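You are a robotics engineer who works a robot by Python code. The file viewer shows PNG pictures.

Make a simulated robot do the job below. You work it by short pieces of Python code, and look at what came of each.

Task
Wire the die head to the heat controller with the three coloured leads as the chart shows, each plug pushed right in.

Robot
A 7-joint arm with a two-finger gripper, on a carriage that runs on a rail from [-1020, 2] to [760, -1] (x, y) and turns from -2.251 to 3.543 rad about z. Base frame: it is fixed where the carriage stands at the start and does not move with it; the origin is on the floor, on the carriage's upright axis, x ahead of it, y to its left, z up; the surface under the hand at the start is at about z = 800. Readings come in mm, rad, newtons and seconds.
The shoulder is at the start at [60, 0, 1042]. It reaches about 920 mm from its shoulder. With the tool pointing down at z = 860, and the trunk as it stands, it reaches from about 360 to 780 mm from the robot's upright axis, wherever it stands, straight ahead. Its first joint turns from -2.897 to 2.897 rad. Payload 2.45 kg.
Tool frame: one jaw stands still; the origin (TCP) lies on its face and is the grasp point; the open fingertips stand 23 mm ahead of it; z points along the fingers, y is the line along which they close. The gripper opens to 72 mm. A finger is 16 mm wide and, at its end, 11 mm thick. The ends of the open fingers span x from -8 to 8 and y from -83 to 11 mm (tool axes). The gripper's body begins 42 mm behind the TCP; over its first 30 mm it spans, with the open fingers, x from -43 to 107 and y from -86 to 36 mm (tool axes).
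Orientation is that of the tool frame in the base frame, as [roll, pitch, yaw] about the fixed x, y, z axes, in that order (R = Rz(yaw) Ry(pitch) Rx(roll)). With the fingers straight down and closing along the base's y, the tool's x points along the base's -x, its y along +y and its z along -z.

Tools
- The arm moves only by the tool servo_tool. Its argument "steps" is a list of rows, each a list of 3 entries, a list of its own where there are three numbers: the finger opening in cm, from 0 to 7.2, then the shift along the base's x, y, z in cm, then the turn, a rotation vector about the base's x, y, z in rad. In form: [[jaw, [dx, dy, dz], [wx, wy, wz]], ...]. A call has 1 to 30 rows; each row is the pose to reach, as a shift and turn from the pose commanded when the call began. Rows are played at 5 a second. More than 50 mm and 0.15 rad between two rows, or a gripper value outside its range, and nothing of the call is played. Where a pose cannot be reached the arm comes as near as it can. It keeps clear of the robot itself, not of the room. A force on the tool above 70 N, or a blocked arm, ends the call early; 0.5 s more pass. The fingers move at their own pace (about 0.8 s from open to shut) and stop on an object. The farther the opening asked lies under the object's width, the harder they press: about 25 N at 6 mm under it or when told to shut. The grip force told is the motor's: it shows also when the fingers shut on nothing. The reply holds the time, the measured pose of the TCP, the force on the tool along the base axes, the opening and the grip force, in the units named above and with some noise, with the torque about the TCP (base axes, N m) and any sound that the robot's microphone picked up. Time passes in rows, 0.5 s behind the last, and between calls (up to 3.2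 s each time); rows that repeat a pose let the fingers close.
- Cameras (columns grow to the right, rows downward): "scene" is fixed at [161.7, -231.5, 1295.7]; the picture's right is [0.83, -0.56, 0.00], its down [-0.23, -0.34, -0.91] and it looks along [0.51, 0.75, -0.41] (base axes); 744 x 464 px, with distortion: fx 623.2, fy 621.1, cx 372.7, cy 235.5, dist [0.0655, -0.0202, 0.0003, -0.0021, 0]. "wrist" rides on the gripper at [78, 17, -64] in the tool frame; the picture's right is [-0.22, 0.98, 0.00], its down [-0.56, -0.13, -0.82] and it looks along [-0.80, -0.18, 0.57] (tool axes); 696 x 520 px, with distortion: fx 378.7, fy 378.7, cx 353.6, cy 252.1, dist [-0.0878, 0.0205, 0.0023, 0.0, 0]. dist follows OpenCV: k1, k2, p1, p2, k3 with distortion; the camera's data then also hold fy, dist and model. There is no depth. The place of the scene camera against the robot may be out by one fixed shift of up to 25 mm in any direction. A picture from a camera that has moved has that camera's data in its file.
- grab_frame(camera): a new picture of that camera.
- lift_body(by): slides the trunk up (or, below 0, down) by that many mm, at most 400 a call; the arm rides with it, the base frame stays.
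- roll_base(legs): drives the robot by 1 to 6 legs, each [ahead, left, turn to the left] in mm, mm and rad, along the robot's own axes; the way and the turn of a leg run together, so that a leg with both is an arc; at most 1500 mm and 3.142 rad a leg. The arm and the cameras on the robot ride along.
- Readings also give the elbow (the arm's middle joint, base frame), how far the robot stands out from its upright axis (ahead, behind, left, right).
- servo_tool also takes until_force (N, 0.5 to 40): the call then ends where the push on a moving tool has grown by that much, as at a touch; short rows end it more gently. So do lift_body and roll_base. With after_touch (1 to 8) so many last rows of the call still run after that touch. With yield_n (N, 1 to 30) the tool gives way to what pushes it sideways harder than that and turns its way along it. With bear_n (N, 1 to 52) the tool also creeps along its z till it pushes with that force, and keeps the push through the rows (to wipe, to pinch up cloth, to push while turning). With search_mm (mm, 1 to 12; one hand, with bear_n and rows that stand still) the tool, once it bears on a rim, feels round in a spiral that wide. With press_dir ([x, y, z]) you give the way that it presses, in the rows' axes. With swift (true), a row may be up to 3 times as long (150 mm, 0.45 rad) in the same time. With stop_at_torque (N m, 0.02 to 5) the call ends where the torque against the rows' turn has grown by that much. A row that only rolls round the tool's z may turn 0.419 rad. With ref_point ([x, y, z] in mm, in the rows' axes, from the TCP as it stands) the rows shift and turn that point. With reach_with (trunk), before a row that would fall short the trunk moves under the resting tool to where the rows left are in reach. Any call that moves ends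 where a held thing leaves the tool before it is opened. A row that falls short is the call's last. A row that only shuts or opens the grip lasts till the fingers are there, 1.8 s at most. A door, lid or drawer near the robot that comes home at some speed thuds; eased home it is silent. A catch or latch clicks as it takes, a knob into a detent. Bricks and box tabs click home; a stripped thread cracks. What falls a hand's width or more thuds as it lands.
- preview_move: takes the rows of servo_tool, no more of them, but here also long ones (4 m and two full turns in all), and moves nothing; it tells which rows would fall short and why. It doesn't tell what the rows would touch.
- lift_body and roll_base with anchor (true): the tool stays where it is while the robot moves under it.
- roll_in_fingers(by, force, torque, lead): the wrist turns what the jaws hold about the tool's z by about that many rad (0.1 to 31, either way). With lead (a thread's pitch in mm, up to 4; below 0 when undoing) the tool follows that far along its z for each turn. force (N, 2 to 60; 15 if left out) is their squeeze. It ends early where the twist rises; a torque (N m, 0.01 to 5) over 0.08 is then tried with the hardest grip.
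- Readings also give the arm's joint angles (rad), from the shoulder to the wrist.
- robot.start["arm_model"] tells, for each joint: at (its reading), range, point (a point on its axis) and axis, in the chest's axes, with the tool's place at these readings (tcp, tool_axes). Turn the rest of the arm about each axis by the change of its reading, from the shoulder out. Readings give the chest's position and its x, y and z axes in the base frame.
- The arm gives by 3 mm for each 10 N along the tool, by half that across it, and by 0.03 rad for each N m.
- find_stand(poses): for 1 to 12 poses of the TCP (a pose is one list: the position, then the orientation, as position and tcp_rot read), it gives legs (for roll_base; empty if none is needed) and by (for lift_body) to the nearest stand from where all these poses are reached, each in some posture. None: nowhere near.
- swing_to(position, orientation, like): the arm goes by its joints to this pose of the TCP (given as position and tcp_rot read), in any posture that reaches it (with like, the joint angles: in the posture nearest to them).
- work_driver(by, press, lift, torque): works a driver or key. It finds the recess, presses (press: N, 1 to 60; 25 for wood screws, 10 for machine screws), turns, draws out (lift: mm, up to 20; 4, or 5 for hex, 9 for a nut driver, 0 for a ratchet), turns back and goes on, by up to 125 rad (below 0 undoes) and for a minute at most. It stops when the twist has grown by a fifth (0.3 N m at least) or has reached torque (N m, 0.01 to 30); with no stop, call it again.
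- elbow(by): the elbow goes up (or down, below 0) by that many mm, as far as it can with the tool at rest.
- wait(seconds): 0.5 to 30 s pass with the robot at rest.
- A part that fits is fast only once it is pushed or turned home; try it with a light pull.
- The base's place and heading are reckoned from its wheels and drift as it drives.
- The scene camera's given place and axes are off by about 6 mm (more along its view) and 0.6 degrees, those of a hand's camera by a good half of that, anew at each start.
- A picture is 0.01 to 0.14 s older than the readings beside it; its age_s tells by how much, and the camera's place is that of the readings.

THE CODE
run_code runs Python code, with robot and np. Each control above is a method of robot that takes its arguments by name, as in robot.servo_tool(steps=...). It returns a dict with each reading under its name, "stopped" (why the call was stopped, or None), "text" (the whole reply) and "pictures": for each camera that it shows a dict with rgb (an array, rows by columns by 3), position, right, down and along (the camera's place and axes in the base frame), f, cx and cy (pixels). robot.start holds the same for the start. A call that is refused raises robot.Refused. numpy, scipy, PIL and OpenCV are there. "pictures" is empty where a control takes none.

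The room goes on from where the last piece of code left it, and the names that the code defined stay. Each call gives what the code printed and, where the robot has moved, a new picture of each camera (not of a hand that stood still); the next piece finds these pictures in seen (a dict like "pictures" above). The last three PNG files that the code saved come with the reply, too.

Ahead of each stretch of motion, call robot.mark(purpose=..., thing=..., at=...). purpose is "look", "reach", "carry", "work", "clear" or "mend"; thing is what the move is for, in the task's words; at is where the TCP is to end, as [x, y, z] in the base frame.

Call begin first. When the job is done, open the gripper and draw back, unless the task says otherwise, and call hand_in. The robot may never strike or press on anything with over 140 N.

Request:
begin()

```text
The code runs in /workdir/runs/start0.
clock: 0.0
position: [325.0, 266.2, 1199.0]
tcp_rot: [3.141, 0.0, -3.14]
wrist_force: [-0.7, 0.3, -0.4]
torque: [0.0, -0.03, 0.04]
width: 72.0
grasp_force: 0.1
joint angles: [-0.634, 0.042, 0.159, 1.847, -0.438, 1.487, 0.363]
elbow: [100.8, 36.1, 1448.2]
trunk travel left (down, up): [-525.0, 65.0]
robot x, y, heading: [0.1, 2.3, 0.0]
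stands out: [970.0, 1230.0, 326.0, 218.0]
chest position: [-1.6, -0.0, 1042.4]
chest axes: [[1.0, 0.0, 0.0], [0.0, 1.0, 0.0], [0.0, 0.0, 1.0]]
at 0 s; pictures: scene, wrist
```

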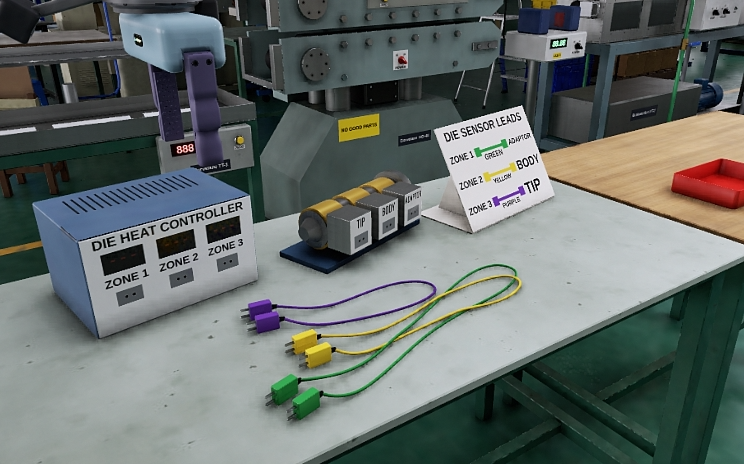

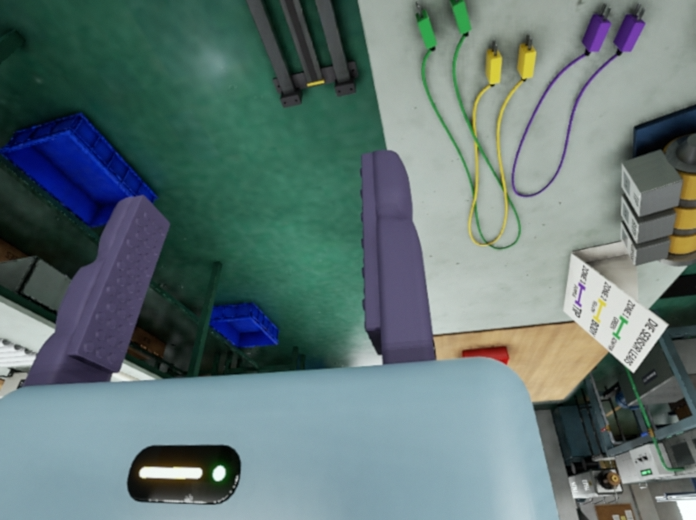

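```python
from PIL import Image
import cv2, json
print(robot.start.keys())
for k,v in robot.start.items():
    if k not in('pictures',): print(k, v)
for n,p in robot.start['pictures'].items():
    print(n, {k:v for k,v in p.items() if k!='rgb'})
s=robot.start['pictures']['scene']['rgb']
def crop(img,x0,y0,x1,y1,sc,name):
    Image.fromarray(np.asarray(img)).crop((x0,y0,x1,y1)).resize((int((x1-x0)*sc),int((y1-y0)*sc)),Image.BICUBIC).save(name)
crop(s,20,150,290,350,5,'a.png')
crop(s,270,90,570,290,4.5,'b.png')
crop(s,220,250,540,440,4.5,'c.png')
```

```text
dict_keys(['stopped', 'text', 'clock', 'position', 'tcp_rot', 'wrist_force', 'torque', 'width', 'grasp_force', 'joint angles', 'elbow', 'trunk travel left (down, up)', 'robot x, y, heading', 'stands out', 'chest position', 'chest axes', 'pictures', 'arm_model'])
stopped None
text clock: 0.0
position: [325.0, 266.2, 1199.0]
tcp_rot: [3.141, 0.0, -3.14]
wrist_force: [-0.7, 0.3, -0.4]
torque: [0.0, -0.03, 0.04]
width: 72.0
grasp_force: 0.1
joint angles: [-0.634, 0.042, 0.159, 1.847, -0.438, 1.487, 0.363]
elbow: [100.8, 36.1, 1448.2]
trunk travel left (down, up): [-525.0, 65.0]
robot x, y, heading: [0.1, 2.3, 0.0]
stands out: [970.0, 1230.0, 326.0, 218.0]
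chest position: [-1.6, -0.0, 1042.4]
chest axes: [[1.0, 0.0, 0.0], [0.0, 1.0, 0.0], [0.0, 0.0, 1.0]]
clock 0.0
position [325.0, 266.2, 1199.0]
tcp_rot [3.141, 0.0, -3.14]
wrist_force [-0.7, 0.3, -0.4]
torque [0.0, -0.03, 0.04]
width 72.0
grasp_force 0.1
joint angles [-0.634, 0.042, 0.159, 1.847, -0.438, 1.487, 0.363]
elbow [100.8, 36.1, 1448.2]
trunk travel left (down, up) [-525.0, 65.0]
robot x, y, heading [0.1, 2.3, 0.0]
stands out [970.0, 1230.0, 326.0, 218.0]
chest position [-1.6, -0.0, 1042.4]
chest axes [[1.0, 0.0, 0.0], [0.0, 1.0, 0.0], [0.0, 0.0, 1.0]]
arm_model {'at': [-0.63408, 0.04259, 0.15848, 1.84638, -0.43825, 1.48754, 0.36355], 'range': [[-2.86234, 2.86234], [-1.46608, 2.05949], [-2.56563, 2.56563], [0.03491, 2.56563], [-2.86234, 2.86234], [-2.86234, 2.86234], [-3.00197, 3.00197]], 'point': [[60.0, 0.0, -168.4], [60.0, 0.0, 0.0], [64.2, 3.1, 121.6], [100.8, 37.5, 403.9], [178.4, 116.2, 407.9], [325.1, 265.6, 339.0], [325.1, 265.6, 269.0]], 'axis': [[0.0, 0.0, -1.0], [-0.5924, 0.8056, 0.0], [0.0344, 0.0253, 0.9991], [-0.712, 0.7022, 0.0067], [0.6655, 0.6778, -0.3125], [-0.3077, 0.8095, -0.5], [0.0, 0.0001, -1.0]], 'slides': [False, False, False, False, False, False, False], 'tcp': [325.1, 265.6, 157.4], 'tool_axes': [[-1.0, 0.0002, 0.0], [0.0002, 1.0, 0.0001], [0.0, 0.0001, -1.0]]}
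scene {'position': array([ 161.7, -231.5, 1295.7]), 'right': array([ 0.8273, -0.5618,  0.    ]), 'down': array([-0.2298, -0.3384, -0.9125]), 'along': array([ 0.5126,  0.7549, -0.409 ]), 'f': 623.2, 'cx': 372.7, 'cy': 235.5, 'fy': 621.1, 'dist': array([ 0.0655, -0.0202,  0.0003, -0.0021,  0.    ]), 'model': 'radial', 'age_s': 0.079}
wrist {'position': array([ 246.9,  283.2, 1262.3]), 'right': array([2.183e-01, 9.759e-01, 2.000e-04]), 'down': array([ 0.5604, -0.1255,  0.8186]), 'along': array([ 0.7989, -0.1786, -0.5743]), 'f': 378.7, 'cx': 353.6, 'cy': 252.1, 'fy': 378.7, 'dist': array([-0.0878,  0.0205,  0.0023,  0.    ,  0.    ]), 'model': 'radial', 'age_s': 0.094}
at 0 s; pictures: a.png, b.png, c.png
```

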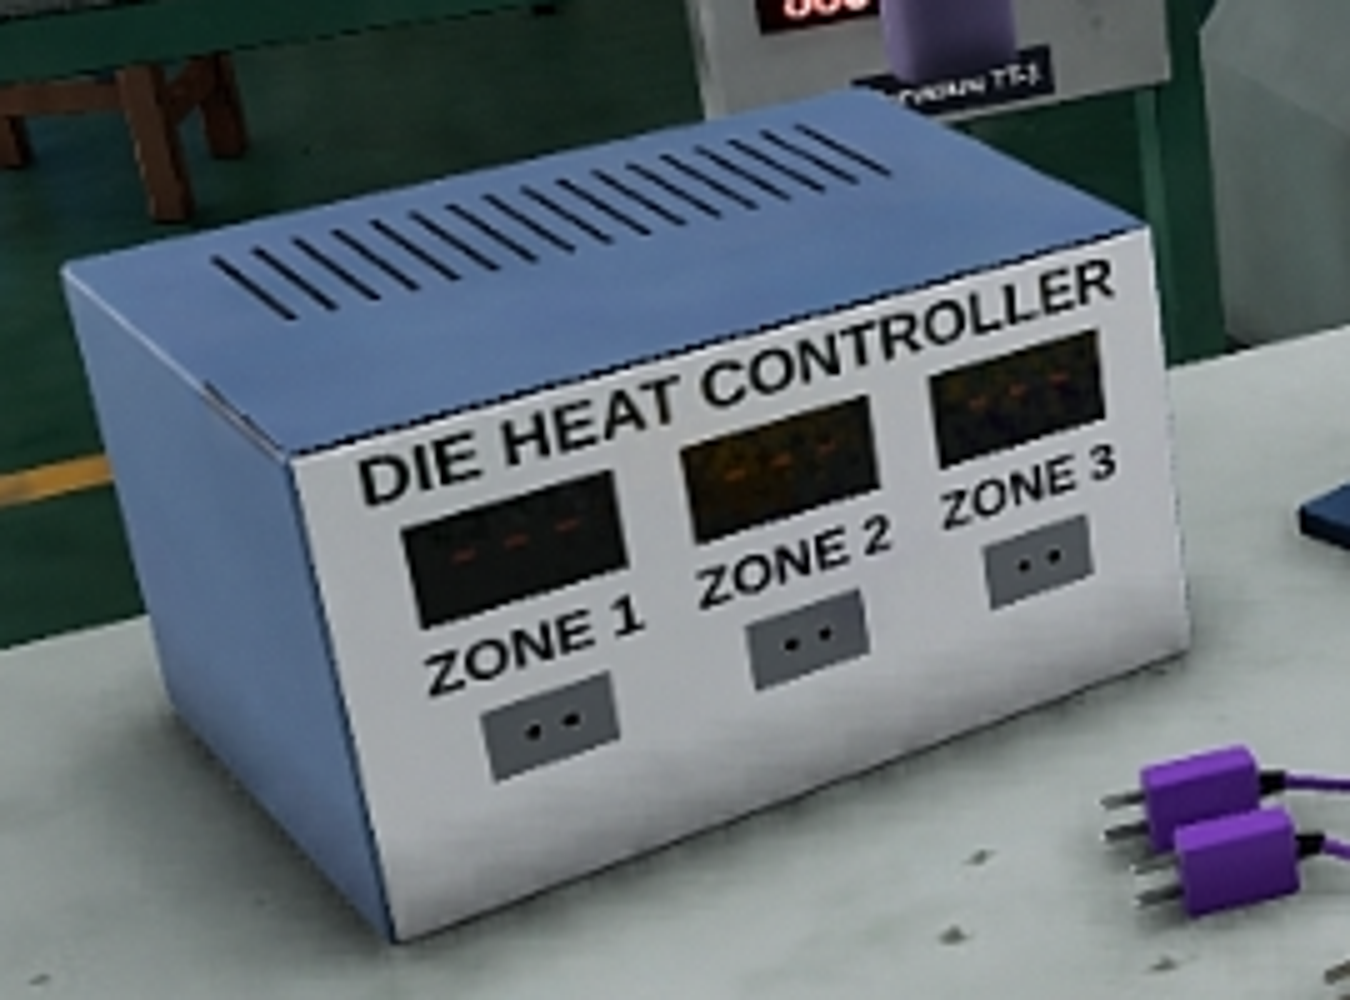

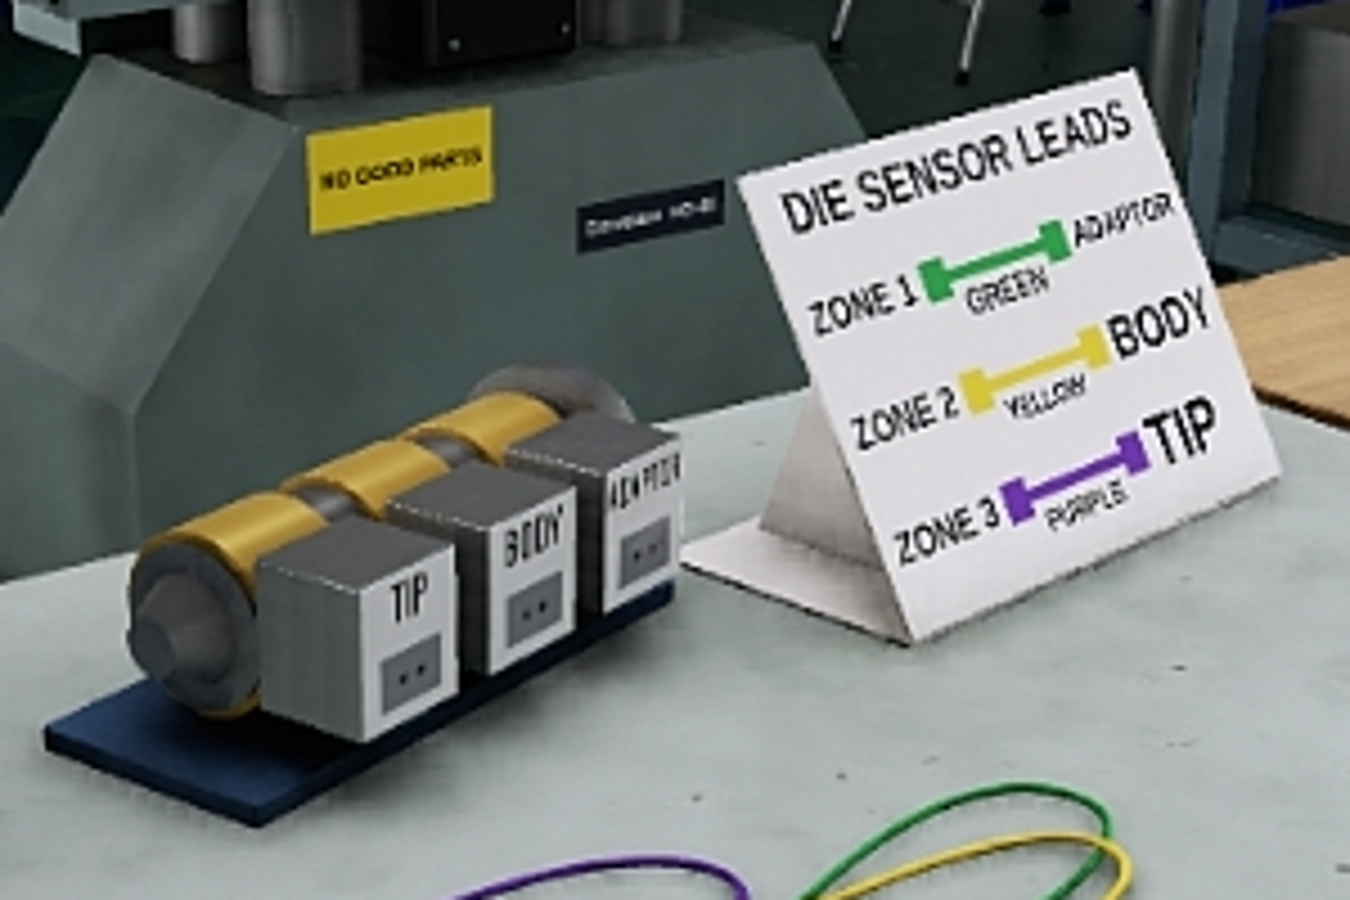

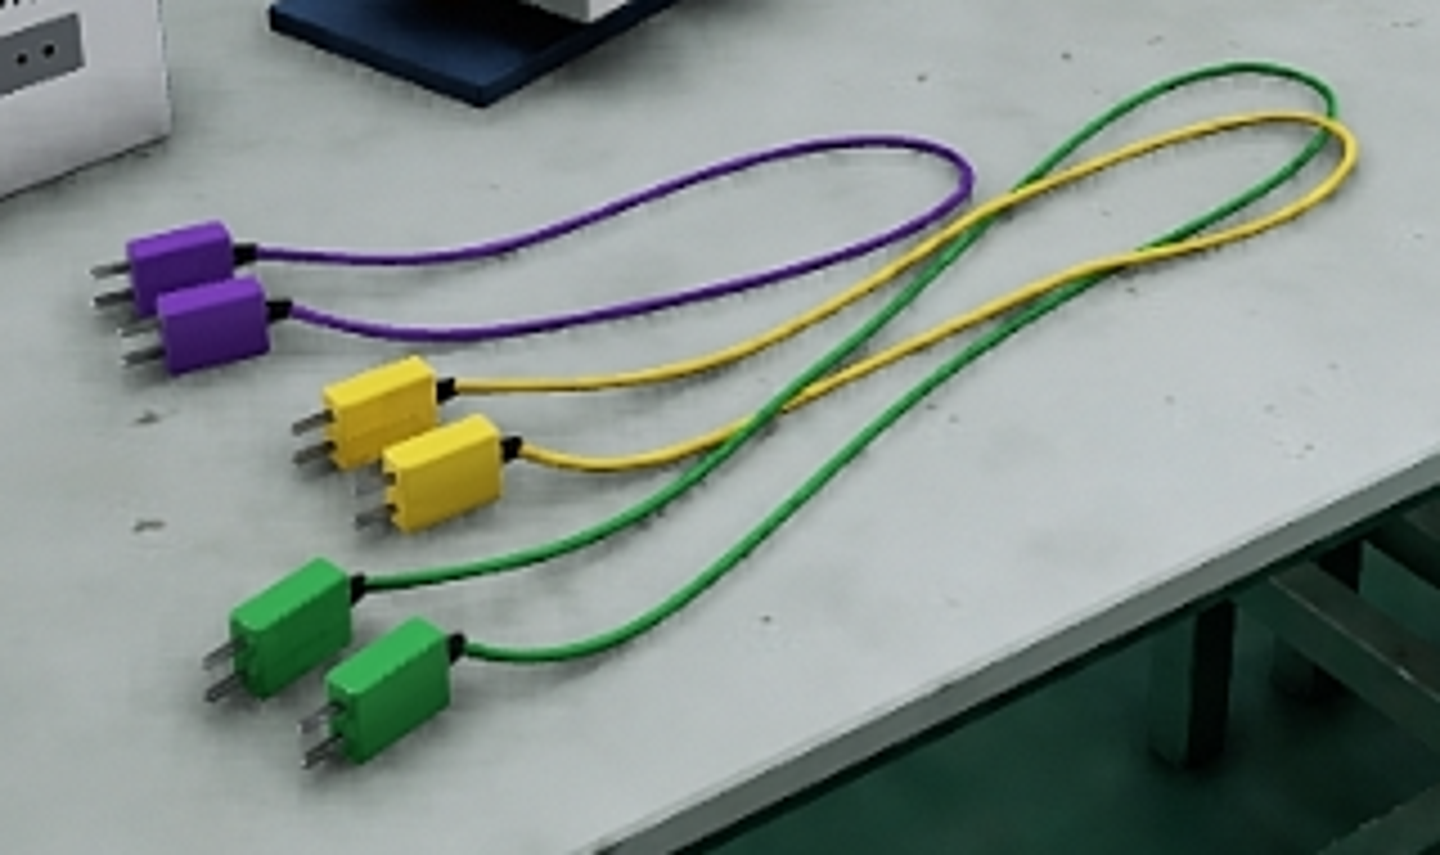

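```python
from scipy.spatial.transform import Rotation as Rot
def avg(cam,n=8):
    ims=[]
    for i in range(n):
        r=robot.grab_frame(camera=cam)
        p=r['pictures'][cam]
        ims.append(p['rgb'].astype(float))
    p=dict(p); p['rgb']=np.clip(np.mean(ims,0),0,255).astype(np.uint8); p['f32']=np.mean(ims,0)
    return p
S0=avg('scene',12); W0=avg('wrist',12)
def crop(img,x0,y0,x1,y1,sc,name,gam=1.0,grid=0):
    a=np.asarray(img['f32'] if isinstance(img,dict) and 'f32' in img else (img['rgb'] if isinstance(img,dict) else img)).astype(np.float32)
    a=a[y0:y1,x0:x1]
    a=cv2.resize(a,None,fx=sc,fy=sc,interpolation=cv2.INTER_CUBIC)
    a=(np.clip(a/255,0,1)**gam*255).astype(np.uint8).copy()
    if grid:
        for x in range((x0//grid+1)*grid,x1,grid):
            X=int((x-x0+.5)*sc); cv2.line(a,(X,0),(X,10),(255,0,0),1); cv2.putText(a,str(x),(X-12,22),0,.4,(255,0,0),1)
        for y in range((y0//grid+1)*grid,y1,grid):
            Y=int((y-y0+.5)*sc); cv2.line(a,(0,Y),(10,Y),(255,0,0),1); cv2.putText(a,str(y),(12,Y+4),0,.4,(255,0,0),1)
    if name: Image.fromarray(a).save(name)
    return a
crop(W0,400,0,696,280,4,'a.png',grid=20)
crop(S0,230,285,350,430,8,'b.png',grid=10)
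crop(S0,105,245,250,315,10,'c.png',grid=10)
```

```text
at 0 s; pictures: a.png, b.png, c.png
```

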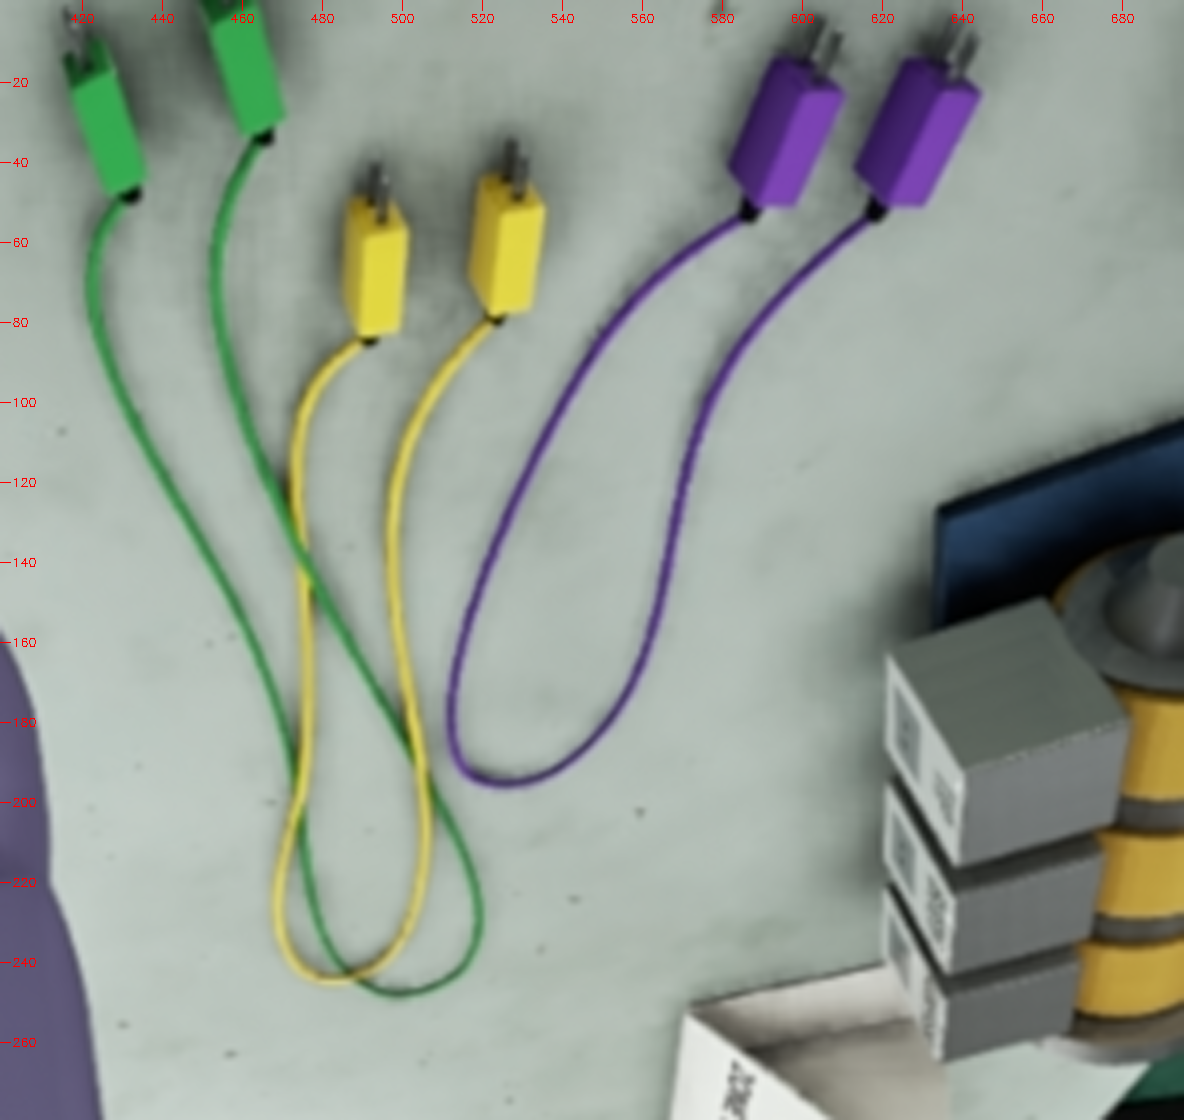

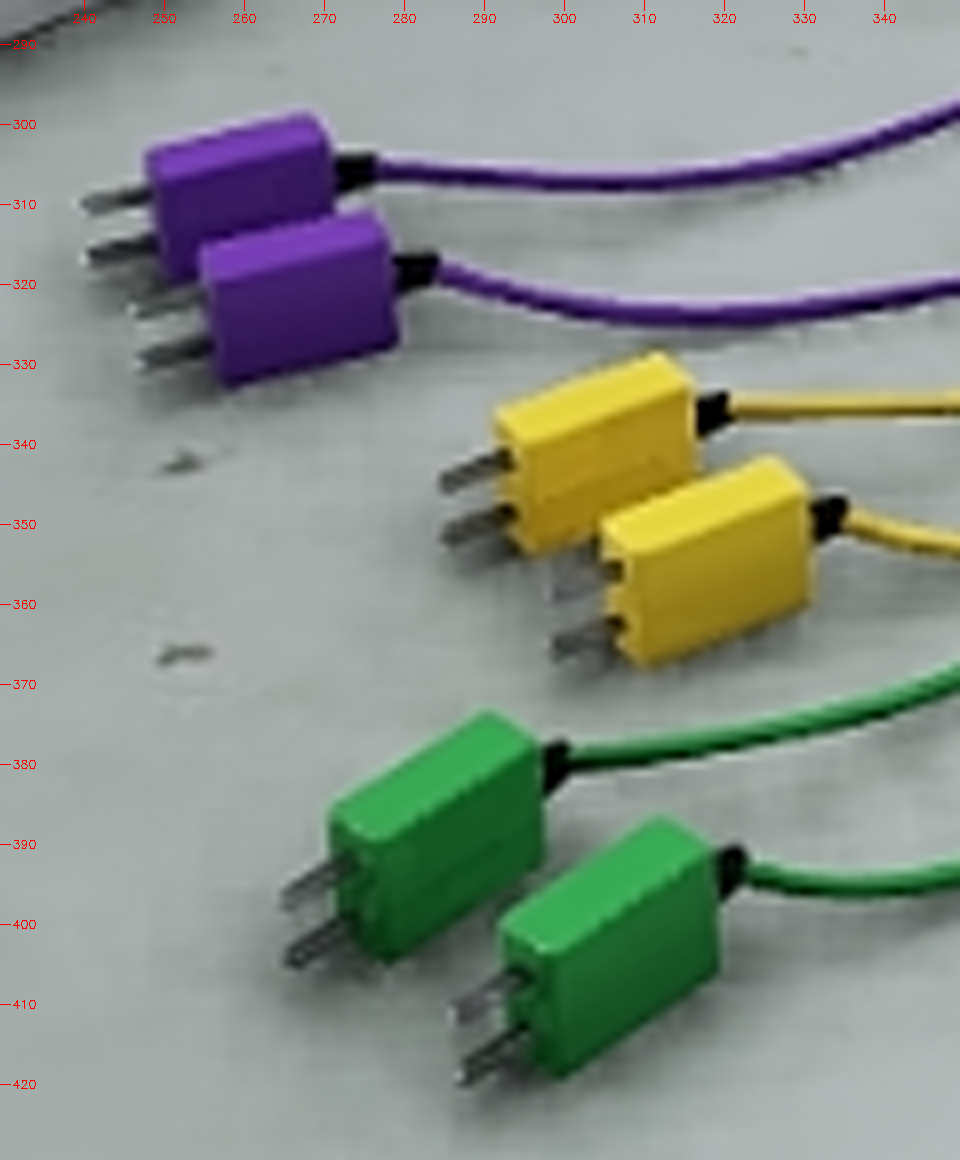

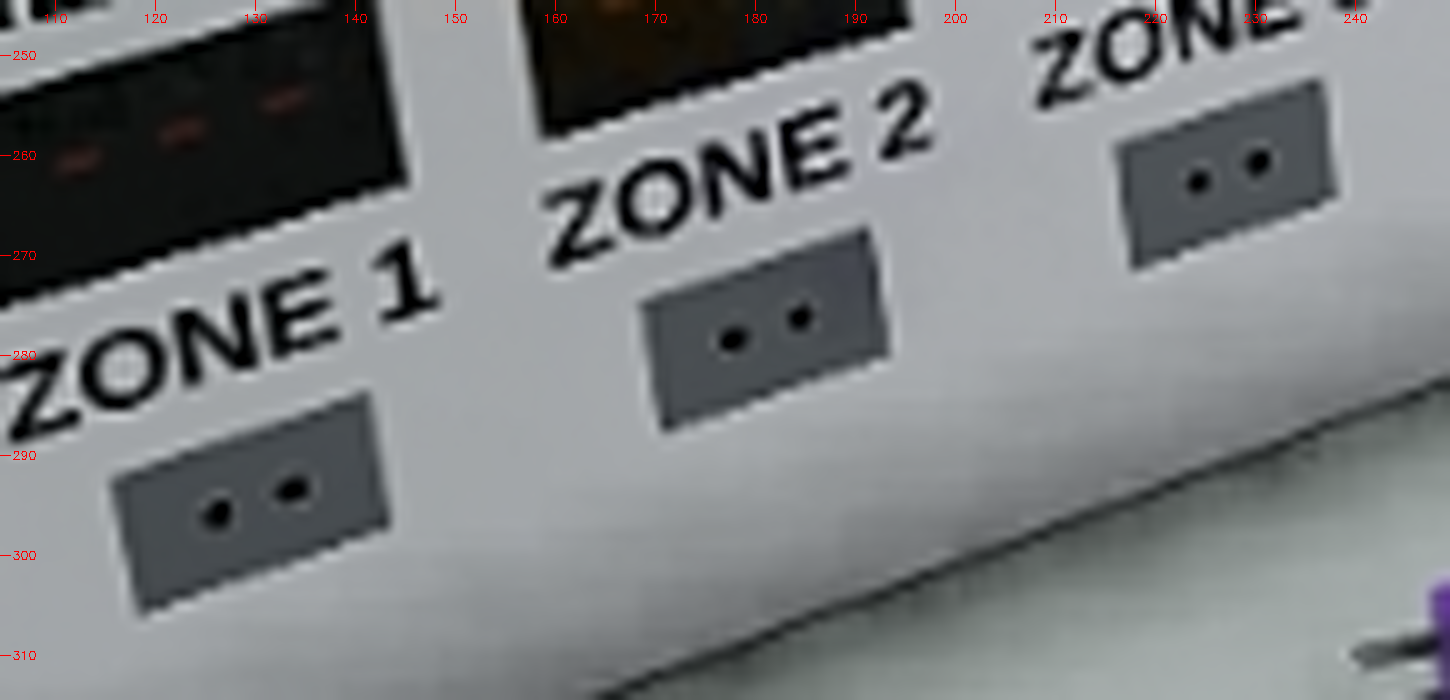

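```python
def KD(c): return np.array([[c['f'],0,c['cx']],[0,c.get('fy',c['f']),c['cy']],[0,0,1.]]), np.array(c['dist'],float)
def Rc(c):
    M=np.array([c['right'],c['down'],c['along']],float); U,_,V=np.linalg.svd(M); return U@V
def ray(c,uv):
    K,D=KD(c); n=cv2.undistortPointsIter(np.array(uv,float).reshape(-1,1,2),K,D,None,None,(3,50,1e-10)).reshape(2)
    d=Rc(c).T@np.array([n[0],n[1],1]); return np.array(c['position'],float), d/np.linalg.norm(d)
def proj(c,P):
    K,D=KD(c); P=np.array(P,float).reshape(-1,3); Q=(P-np.array(c['position']))@Rc(c).T
    return cv2.projectPoints(Q,np.zeros(3),np.zeros(3),K,D)[0].reshape(-1,2).squeeze()
def onz(c,uv,z):
    o,d=ray(c,uv); return o+d*(z-o[2])/d[2]
def onplane(c,uv,p,n):
    o,d=ray(c,uv); return o+d*((np.array(p)-o)@n)/(d@n)
def tri(*obs):
    A=np.zeros((3,3));b=np.zeros(3);rs=[]
    for c,uv in obs:
        o,d=ray(c,uv);M=np.eye(3)-np.outer(d,d);A+=M;b+=M@o;rs.append((o,d))
    P=np.linalg.solve(A,b)
    return P,[float(np.linalg.norm(np.cross(P-o,d))) for o,d in rs]
np.set_printoptions(precision=2,suppress=True,linewidth=160)
pairs={'p1 boot':((276,305.5),(618,53.5)),'p2 boot':((283.5,318),(586.5,53.5)),'y1 boot':((320,335.5),(523.5,80)),'y2 boot':((335,349),(491.5,85)),
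'g1 boot':((300.5,379.5),(465,34.5)),'g2 boot':((322.5,392.5),(432,49)),
'base corner':((327,273.3),(634,126)),'tipbox top near':((350,221),(640.5,191.5)),'tipbox bot near':((350.5,254.5),(621,163)),'tipbox top back':((327.5,213.5),(681,180)),
'chart corner':((472,232.5),(571,252))}
for k,(a,b) in pairs.items(): print(k,*tri((S0,a),(W0,b)))
crop(S0,270,160,440,285,8,'b.png',grid=10)
crop(W0,540,90,696,390,4,'a.png',grid=10)
```

```text
p1 boot [524.5  559.   797.59] [10.976918937643328, 10.976918937643397]
p2 boot [517.55 518.93 797.5 ] [11.099936917792634, 11.099936917792553]
y1 boot [537.99 442.71 800.69] [11.778964473301631, 11.778964473301595]
y2 boot [538.3  401.81 800.2 ] [11.416146494946997, 11.41614649494691]
g1 boot [466.23 368.18 798.53] [10.545124401163088, 10.545124401163076]
g2 boot [475.84 328.31 799.63] [10.495255332724684, 10.495255332724653]
base corner [652.65 622.29 791.18] [11.056831412617603, 11.056831412617615]
tipbox top near [685.05 598.03 892.91] [10.296051174479514, 10.29605117447956]
tipbox bot near [685.94 596.9  830.57] [11.758261275227767, 11.758261275227474]
tipbox top back [669.36 645.98 894.29] [10.55348002034461, 10.553480020344535]
chart corner [965.95 594.09 803.95] [10.518178003330558, 10.518178003330434]
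at 0 s; pictures: b.png, a.png
```

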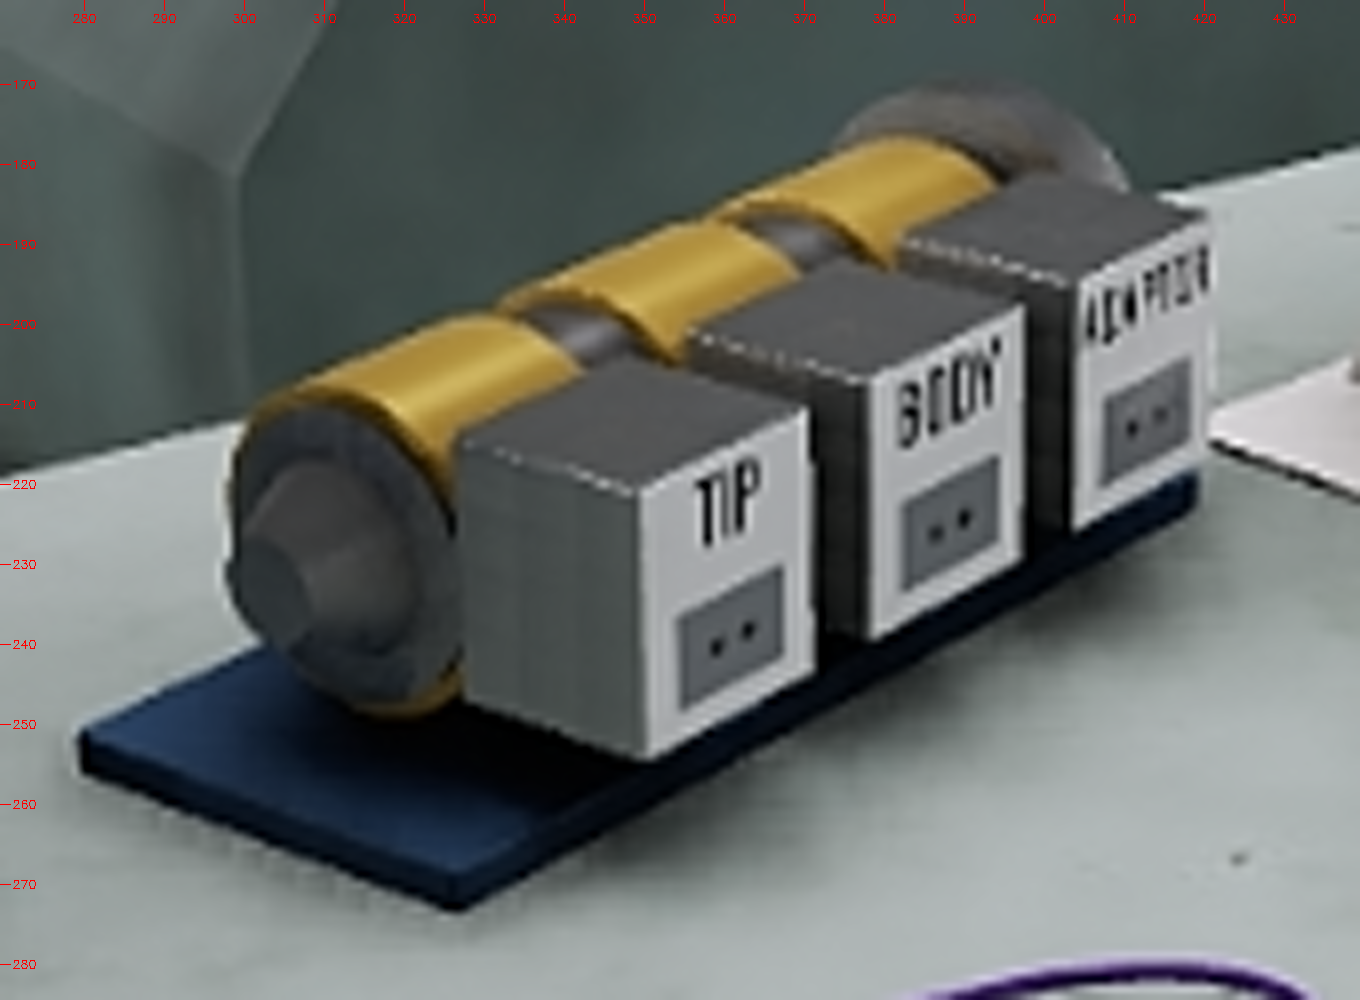

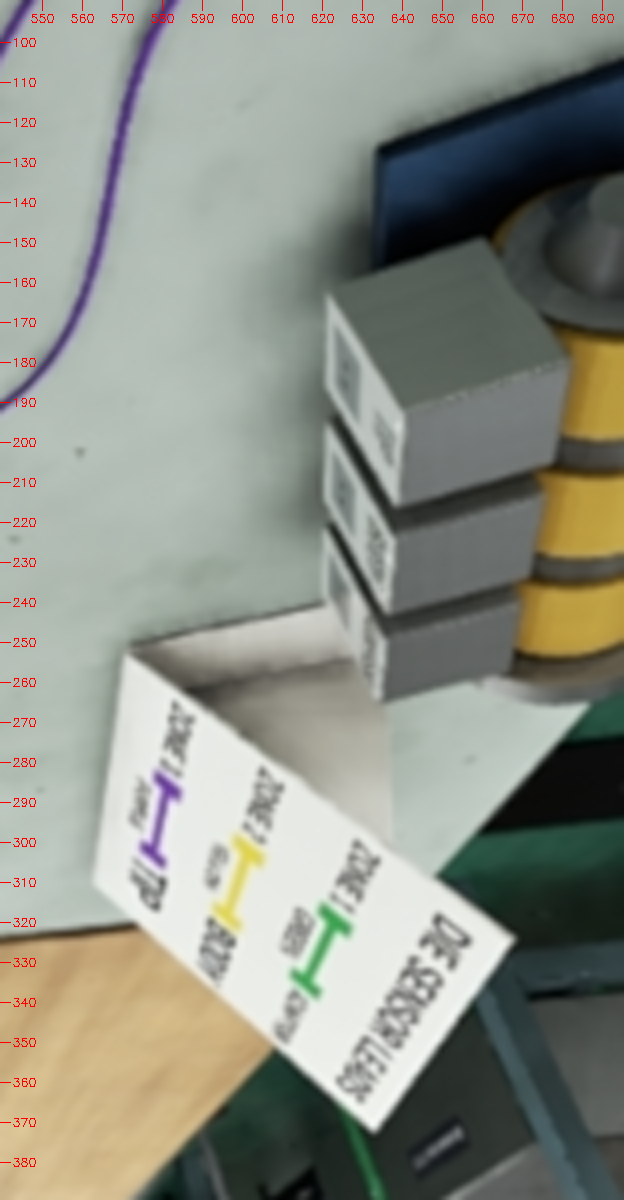

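```python
def Rof(r): return Rot.from_euler('xyz',r['tcp_rot']).as_matrix()
R0=Rof(robot.start);P0=np.array(robot.start['position'])
for nm,q in {'fix':[(8,0,23),(-8,0,23),(8,11,23),(-8,11,23)],'mov':[(8,-72,23),(-8,-72,23),(8,-83,23),(-8,-83,23)]}.items():
    pts=np.array([P0+R0@np.array(a) for a in q]); print(nm,proj(S0,pts),proj(W0,pts))
crop(S0,110,0,260,190,6,'a.png',grid=10,gam=.7)
crop(W0,40,130,460,400,3.2,'b.png',grid=20,gam=.8)
crop(S0,0,130,744,464,2,'c.png',grid=20)
```

```text
fix [[184.1  117.62]
 [203.55 115.13]
 [179.47 114.93]
 [198.7  112.53]] [[349.09 151.01]
 [360.49 189.1 ]
 [386.78 144.43]
 [394.47 183.79]]
mov [[218.49 137.6 ]
 [239.5  134.43]
 [224.46 141.07]
 [245.73 137.77]] [[137.6  191.55]
 [166.1  221.46]
 [110.82 197.1 ]
 [140.91 225.89]]
at 0 s; pictures: a.png, b.png, c.png
```

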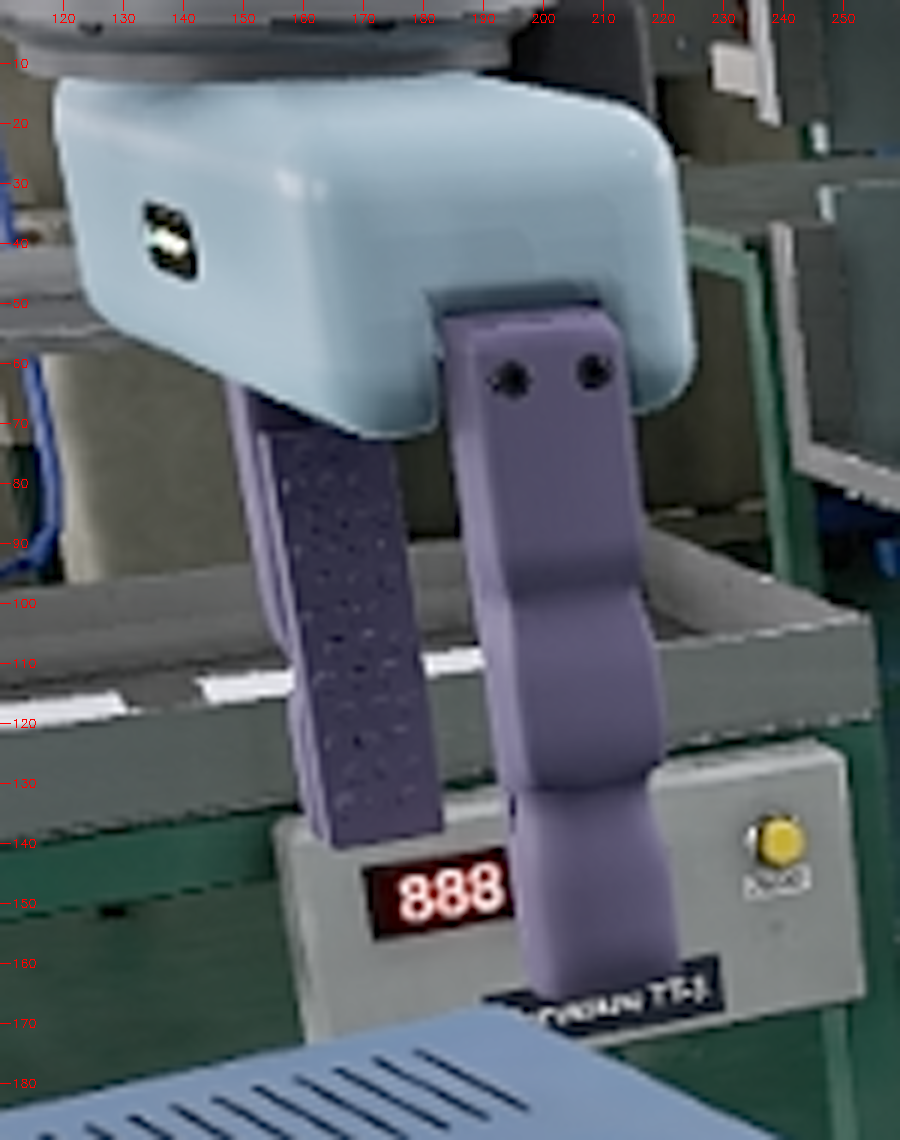

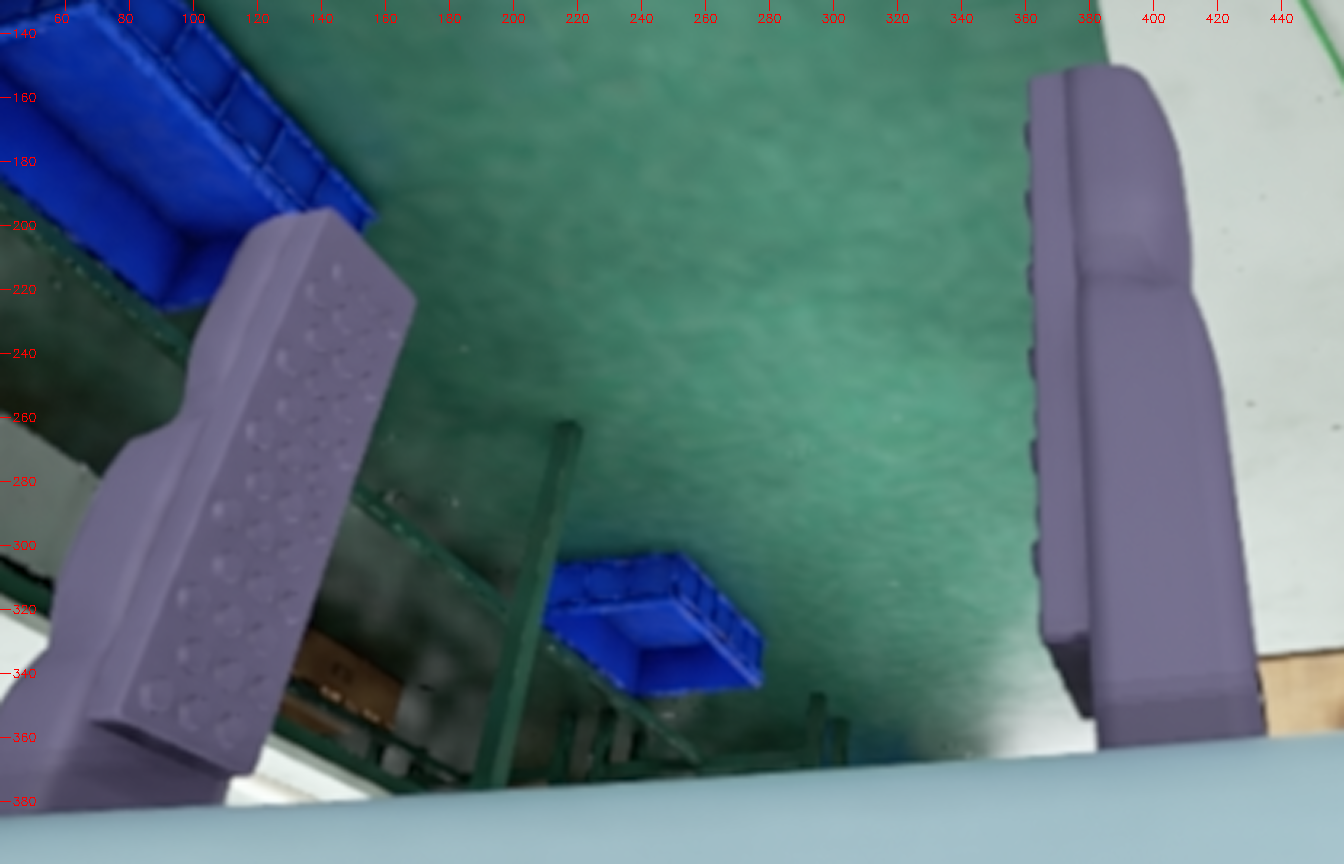

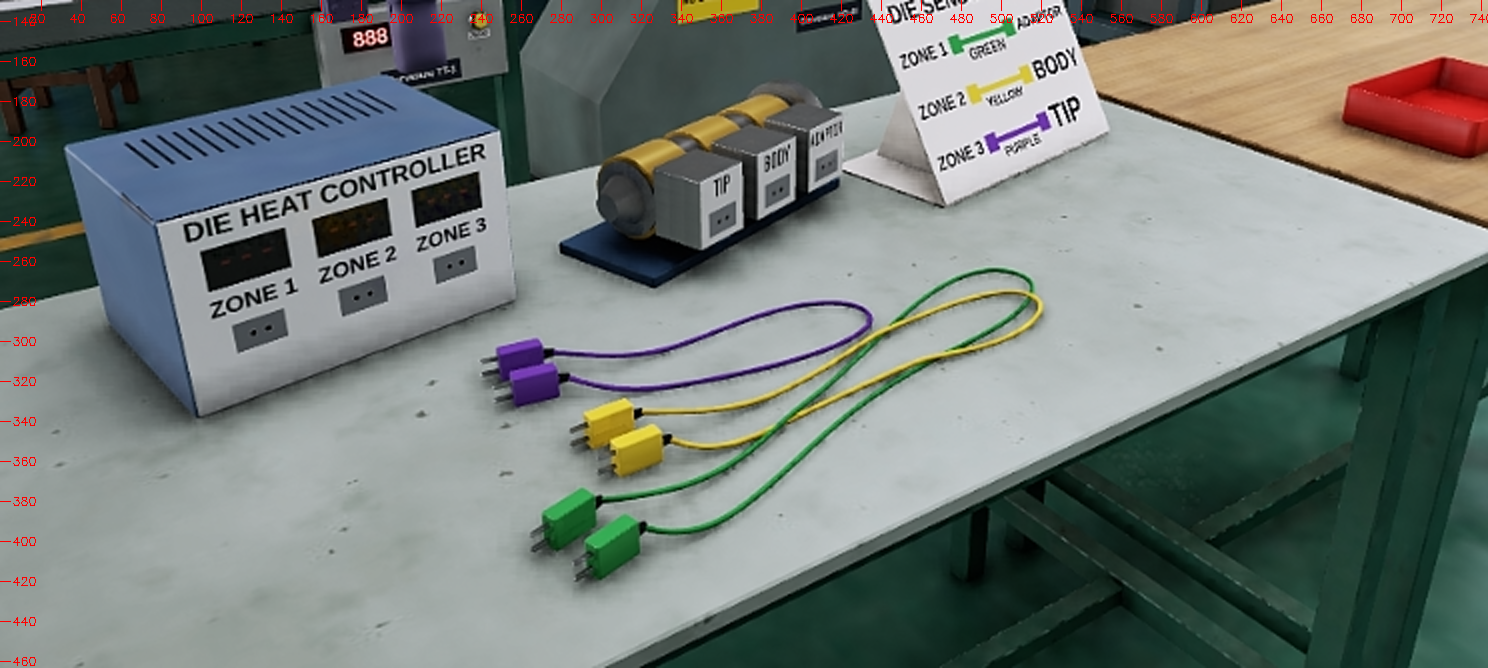

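```python
from scipy.optimize import least_squares
def adj(c,t,r):
    # t: shift in base axes for scene / camera axes for wrist handled by caller
    c=dict(c); R=Rot.from_rotvec(r).as_matrix()@Rc(c)
    c['right'],c['down'],c['along']=R; return c
def scene_c(c,p):
    c2=adj(c,None,p[3:6]); c2['position']=np.array(c['position'])+p[:3]; return c2
def wrist_c(c,p):
    c2=adj(c,None,p[3:6]); c2['position']=np.array(c['position'])+Rc(c).T@p[:3]; return c2
pairs.update({'tipbox top far':((370.3,210.8),(639,216)),'body top near':((378,206.7),(638,220.5)),'body top far':((397.3,197.5),(637,243)),'ad top near':((404.3,195),(636,246.5)),'ad top far':((420.5,186.5),(635,265)),
 'chart topl':((434,129),(668.5,324.5)),'chart topr':((521.5,105),(633.5,373)),'chart botr':((554.5,195.5),(562.3,310)),'speck':((424.3,266.8),(559.5,202.3))})
names=list(pairs)
def fing(g):  # g: pad face offset, half width, tip z
    return {'f+':(g[1],g[0],g[2]),'f-':(-g[1],g[0],g[2]),'m+':(g[1],-72-g[0],g[2]),'m-':(-g[1],-72-g[0],g[2])}
fobs=[('S','f+',(164.7,140.5)),('S','f-',(183,138)),('W','f+',(361.5,153.5)),('W','m+',(142.5,194.5)),('W','m-',(169.7,223.2))]
def res(x):
    ps,pw,g=x[:6],x[6:12],x[12:15];P=x[15:].reshape(-1,3)
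    S=scene_c(S0,ps);W=wrist_c(W0,pw);r=[]
    for k,Q in zip(names,P):
        r+=list((proj(S,Q)-pairs[k][0])/.6)+list((proj(W,Q)-pairs[k][1])/.6)
        if k in('speck','base corner','chart corner','chart botr'): r.append((Q[2]-800)/3)
        if 'boot' in k: r.append((Q[2]-812.5)/3)
    F=fing(g)
    for cam,k,uv in fobs: r+=list((proj(S if cam=='S' else W,P0+R0@np.array(F[k]))-uv)/.8)
    r+=list(ps[:3]/15)+list(ps[3:]/.007)+list(pw[:3]/2.5)+list(pw[3:]/.004)+[(g[0]-.5)/.7,(g[1]-8)/.5,(g[2]-23)/.5]
    return np.array(r)
x0=np.r_[np.zeros(12),0,8,23,np.concatenate([tri((S0,a),(W0,b))[0] for a,b in pairs.values()])]
sol=least_squares(res,x0,loss='soft_l1');x=sol.x
print(sol.cost,x[:3],np.degrees(x[3:6]),x[6:9],np.degrees(x[9:12]),x[12:15])
for k,Q in zip(names,x[15:].reshape(-1,3)): print(k,Q)
PS,PW=x[:6].copy(),x[6:12].copy()
S=scene_c(S0,PS);W=wrist_c(W0,PW)
A=onz(S,(98.5,337.8),800);B=onz(S,(257.3,279.3),800);print('ctrl',A,B,np.linalg.norm(B-A),np.degrees(np.arctan2(*(B-A)[1::-1])))
u=(B-A)/np.linalg.norm(B-A);n=np.cross([0,0,1],u)
for uv in [(126.2,295.8),(133.6,293.4),(177.7,278.3),(184.4,276.2),(224.2,262.6),(230.3,260.6),(115.5,292.3),(141.3,283.6),(143.4,297),(118.2,306),(78,241),(249,195)]: print(uv,onplane(S,uv,A,n))
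Pn=dict(zip(names,x[15:].reshape(-1,3)))
A2=Pn['tipbox top near'];u2=Pn['ad top far']-A2;u2[2]=0;u2/=np.linalg.norm(u2);n2=np.cross([0,0,1],u2);print(np.degrees(np.arctan2(u2[1],u2[0])))
for uv in [(359,240.3),(363,238.3),(386.4,226),(390,224.3),(410.9,213),(414.4,211.4)]: print(uv,onplane(S,uv,A2,n2))
```

```text
14.8289774196144 [17.5  -1.53 19.37] [ 0.35  0.01 -0.24] [-2.8  -0.65  1.42] [-0.08  0.02 -0.  ] [ 0.64  7.61 22.94]
p1 boot [527.14 549.13 811.62]
p2 boot [520.43 509.95 811.44]
y1 boot [542.06 436.47 812.33]
y2 boot [542.5  396.29 811.6 ]
g1 boot [470.05 362.46 812.27]
g2 boot [480.07 323.67 812.33]
base corner [658.25 616.82 799.21]
tipbox top near [695.88 597.77 896.12]
tipbox bot near [694.36 594.32 835.74]
tipbox top back [679.99 645.94 897.64]
chart corner [983.38 596.9  802.18]
tipbox top far [749.3  613.75 898.6 ]
body top near [770.11 621.31 895.24]
body top far [826.49 638.65 898.5 ]
ad top near [848.62 647.05 893.72]
ad top far [899.55 661.47 898.77]
chart topl [967.93 709.25 992.11]
chart topr [1260.89  753.44  994.61]
chart botr [1278.79  643.17  802.52]
speck [814.23 538.21 799.5 ]
ctrl [284.74 632.16 800.  ] [547.86 664.78 800.  ] 265.1367716357298 7.068348303837418
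(126.2, 295.8) [332.63 638.1  851.49]
(133.6, 293.4) [343.4  639.43 851.36]
(177.7, 278.3) [411.5  647.88 851.83]
(184.4, 276.2) [422.38 649.23 851.58]
(224.2, 262.6) [490.8  657.71 851.97]
(230.3, 260.6) [501.82 659.08 851.88]
(115.5, 292.3) [319.18 636.43 862.62]
(141.3, 283.6) [356.63 641.07 862.98]
(143.4, 297) [356.23 641.02 840.14]
(118.2, 306) [319.17 636.43 839.58]
(78, 241) [285.6  632.27 955.4 ]
(249, 195) [546.87 664.66 955.87]
17.366138100121645
(359, 240.3) [718.72 604.92 851.94]
(363, 238.3) [729.37 608.25 851.78]
(386.4, 226) [794.92 628.75 851.98]
(390, 224.3) [805.53 632.07 851.62]
(410.9, 213) [870.06 652.25 852.47]
(414.4, 211.4) [881.41 655.79 852.  ]
at 0 s; pictures: none, as the robot has not moved
```

```python
def draw(c,segs,x0,y0,x1,y1,sc,name,gam=1.,pts=(),grid=0):
    a=crop(c,x0,y0,x1,y1,sc,None,gam,grid)
    def T(uv): return (int(round((uv[0]-x0+.5)*sc*16-8)),int(round((uv[1]-y0+.5)*sc*16-8)))
    for p,q in segs:
        cv2.line(a,T(proj(c,p)),T(proj(c,q)),(255,0,0),1,cv2.LINE_AA,4)
    for p in pts: cv2.circle(a,T(proj(c,p)),32,(255,0,0),-1,cv2.LINE_AA,4)
    Image.fromarray(a).save(name)
def boxsegs(o,R,lo,hi):
    import itertools
    V={s:o+R@np.array([(lo,hi)[s[i]][i] for i in range(3)],float) for s in itertools.product((0,1),repeat=3)}
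    return [(V[s],V[t]) for s in V for t in V if s<t and sum(abs(np.array(s)-t))==1]
draw(S,boxsegs(P0,R0,(-43,-86,-72),(107,36,-42))+boxsegs(P0,R0,(-24,-70,-80),(24,30,-42)),0,0,280,180,4.5,'a.png',.7)
# plug corners in scene (top face) 
top={'g2':[(292.3,399.7),(297,403.7),(318.3,390.5),(312.3,386.3)],'g1':[(270.7,386),(275.5,390),(296.5,377),(290.5,373.3)],'y2':[(304.5,350.2),(309,353.7),(330.3,345),(325.7,341.5)],'y1':[(291.5,336),(295.5,339.7),(316,332),(312,328.5)],'p2':[(254.5,315),(256.5,319),(278,314.7),(275.5,310.7)],'p1':[(247.7,303),(249.7,306.5),(270.7,302.5),(268.5,298.6)]}
PL={}
for k,v in top.items():
    Q=np.array([onz(S,uv,825) for uv in v]); a=(Q[0]+Q[1]-Q[2]-Q[3])/2
    PL[k]=(Q.mean(0),np.degrees(np.arctan2(a[1],a[0]))%360)
    print(k,Q.mean(0),np.linalg.norm(a),PL[k][1],np.linalg.norm(Q[0]-Q[1]+Q[3]-Q[2])/2)
PHI=np.radians(23)
def Rtool(yaw_deg,phi=None):
    phi=PHI if phi is None else phi
    a=np.array([np.cos(np.radians(yaw_deg)),np.sin(np.radians(yaw_deg)),0]);up=np.array([0,0,1.])
    z=np.sin(phi)*a-np.cos(phi)*up; x=-np.cos(phi)*a-np.sin(phi)*up
    return np.array([x,np.cross(z,x),z]).T
def eul(R): return list(Rot.from_matrix(R).as_euler('xyz'))
poses=[[345,600,872]+eul(Rtool(97)),[505,620,872]+eul(Rtool(97)),[890,620,872]+eul(Rtool(107)),[735,570,872]+eul(Rtool(107)),[460,320,826]+eul(Rtool(195)),[510,555,826]+eul(Rtool(170)),[530,400,826]+eul(Rtool(180))]
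print(robot.find_stand(poses=[[float(t) for t in p] for p in poses])['text'])
```

```text
g2 [453.43 317.82 825.  ] 33.20119597371909 193.19360739718584 10.58387485717352
g1 [443.71 356.17 825.  ] 33.42379689650352 194.51837837649367 10.940062310118867
y2 [514.71 395.69 825.  ] 33.76303305819379 182.26117430911492 10.734032652968446
y1 [515.3  435.34 825.  ] 32.7556904037698 180.77279982594987 11.221735105732133
p2 [494.08 512.14 825.  ] 31.664011136086977 167.264210374192 12.313535392332744
p1 [500.66 550.52 825.  ] 32.1815181785051 167.98499009413067 12.216918221877888
legs: [[526.6, -0.9, 0.0]]
by: 0.0
at 0 s; pictures: scene, wrist, a.png
```

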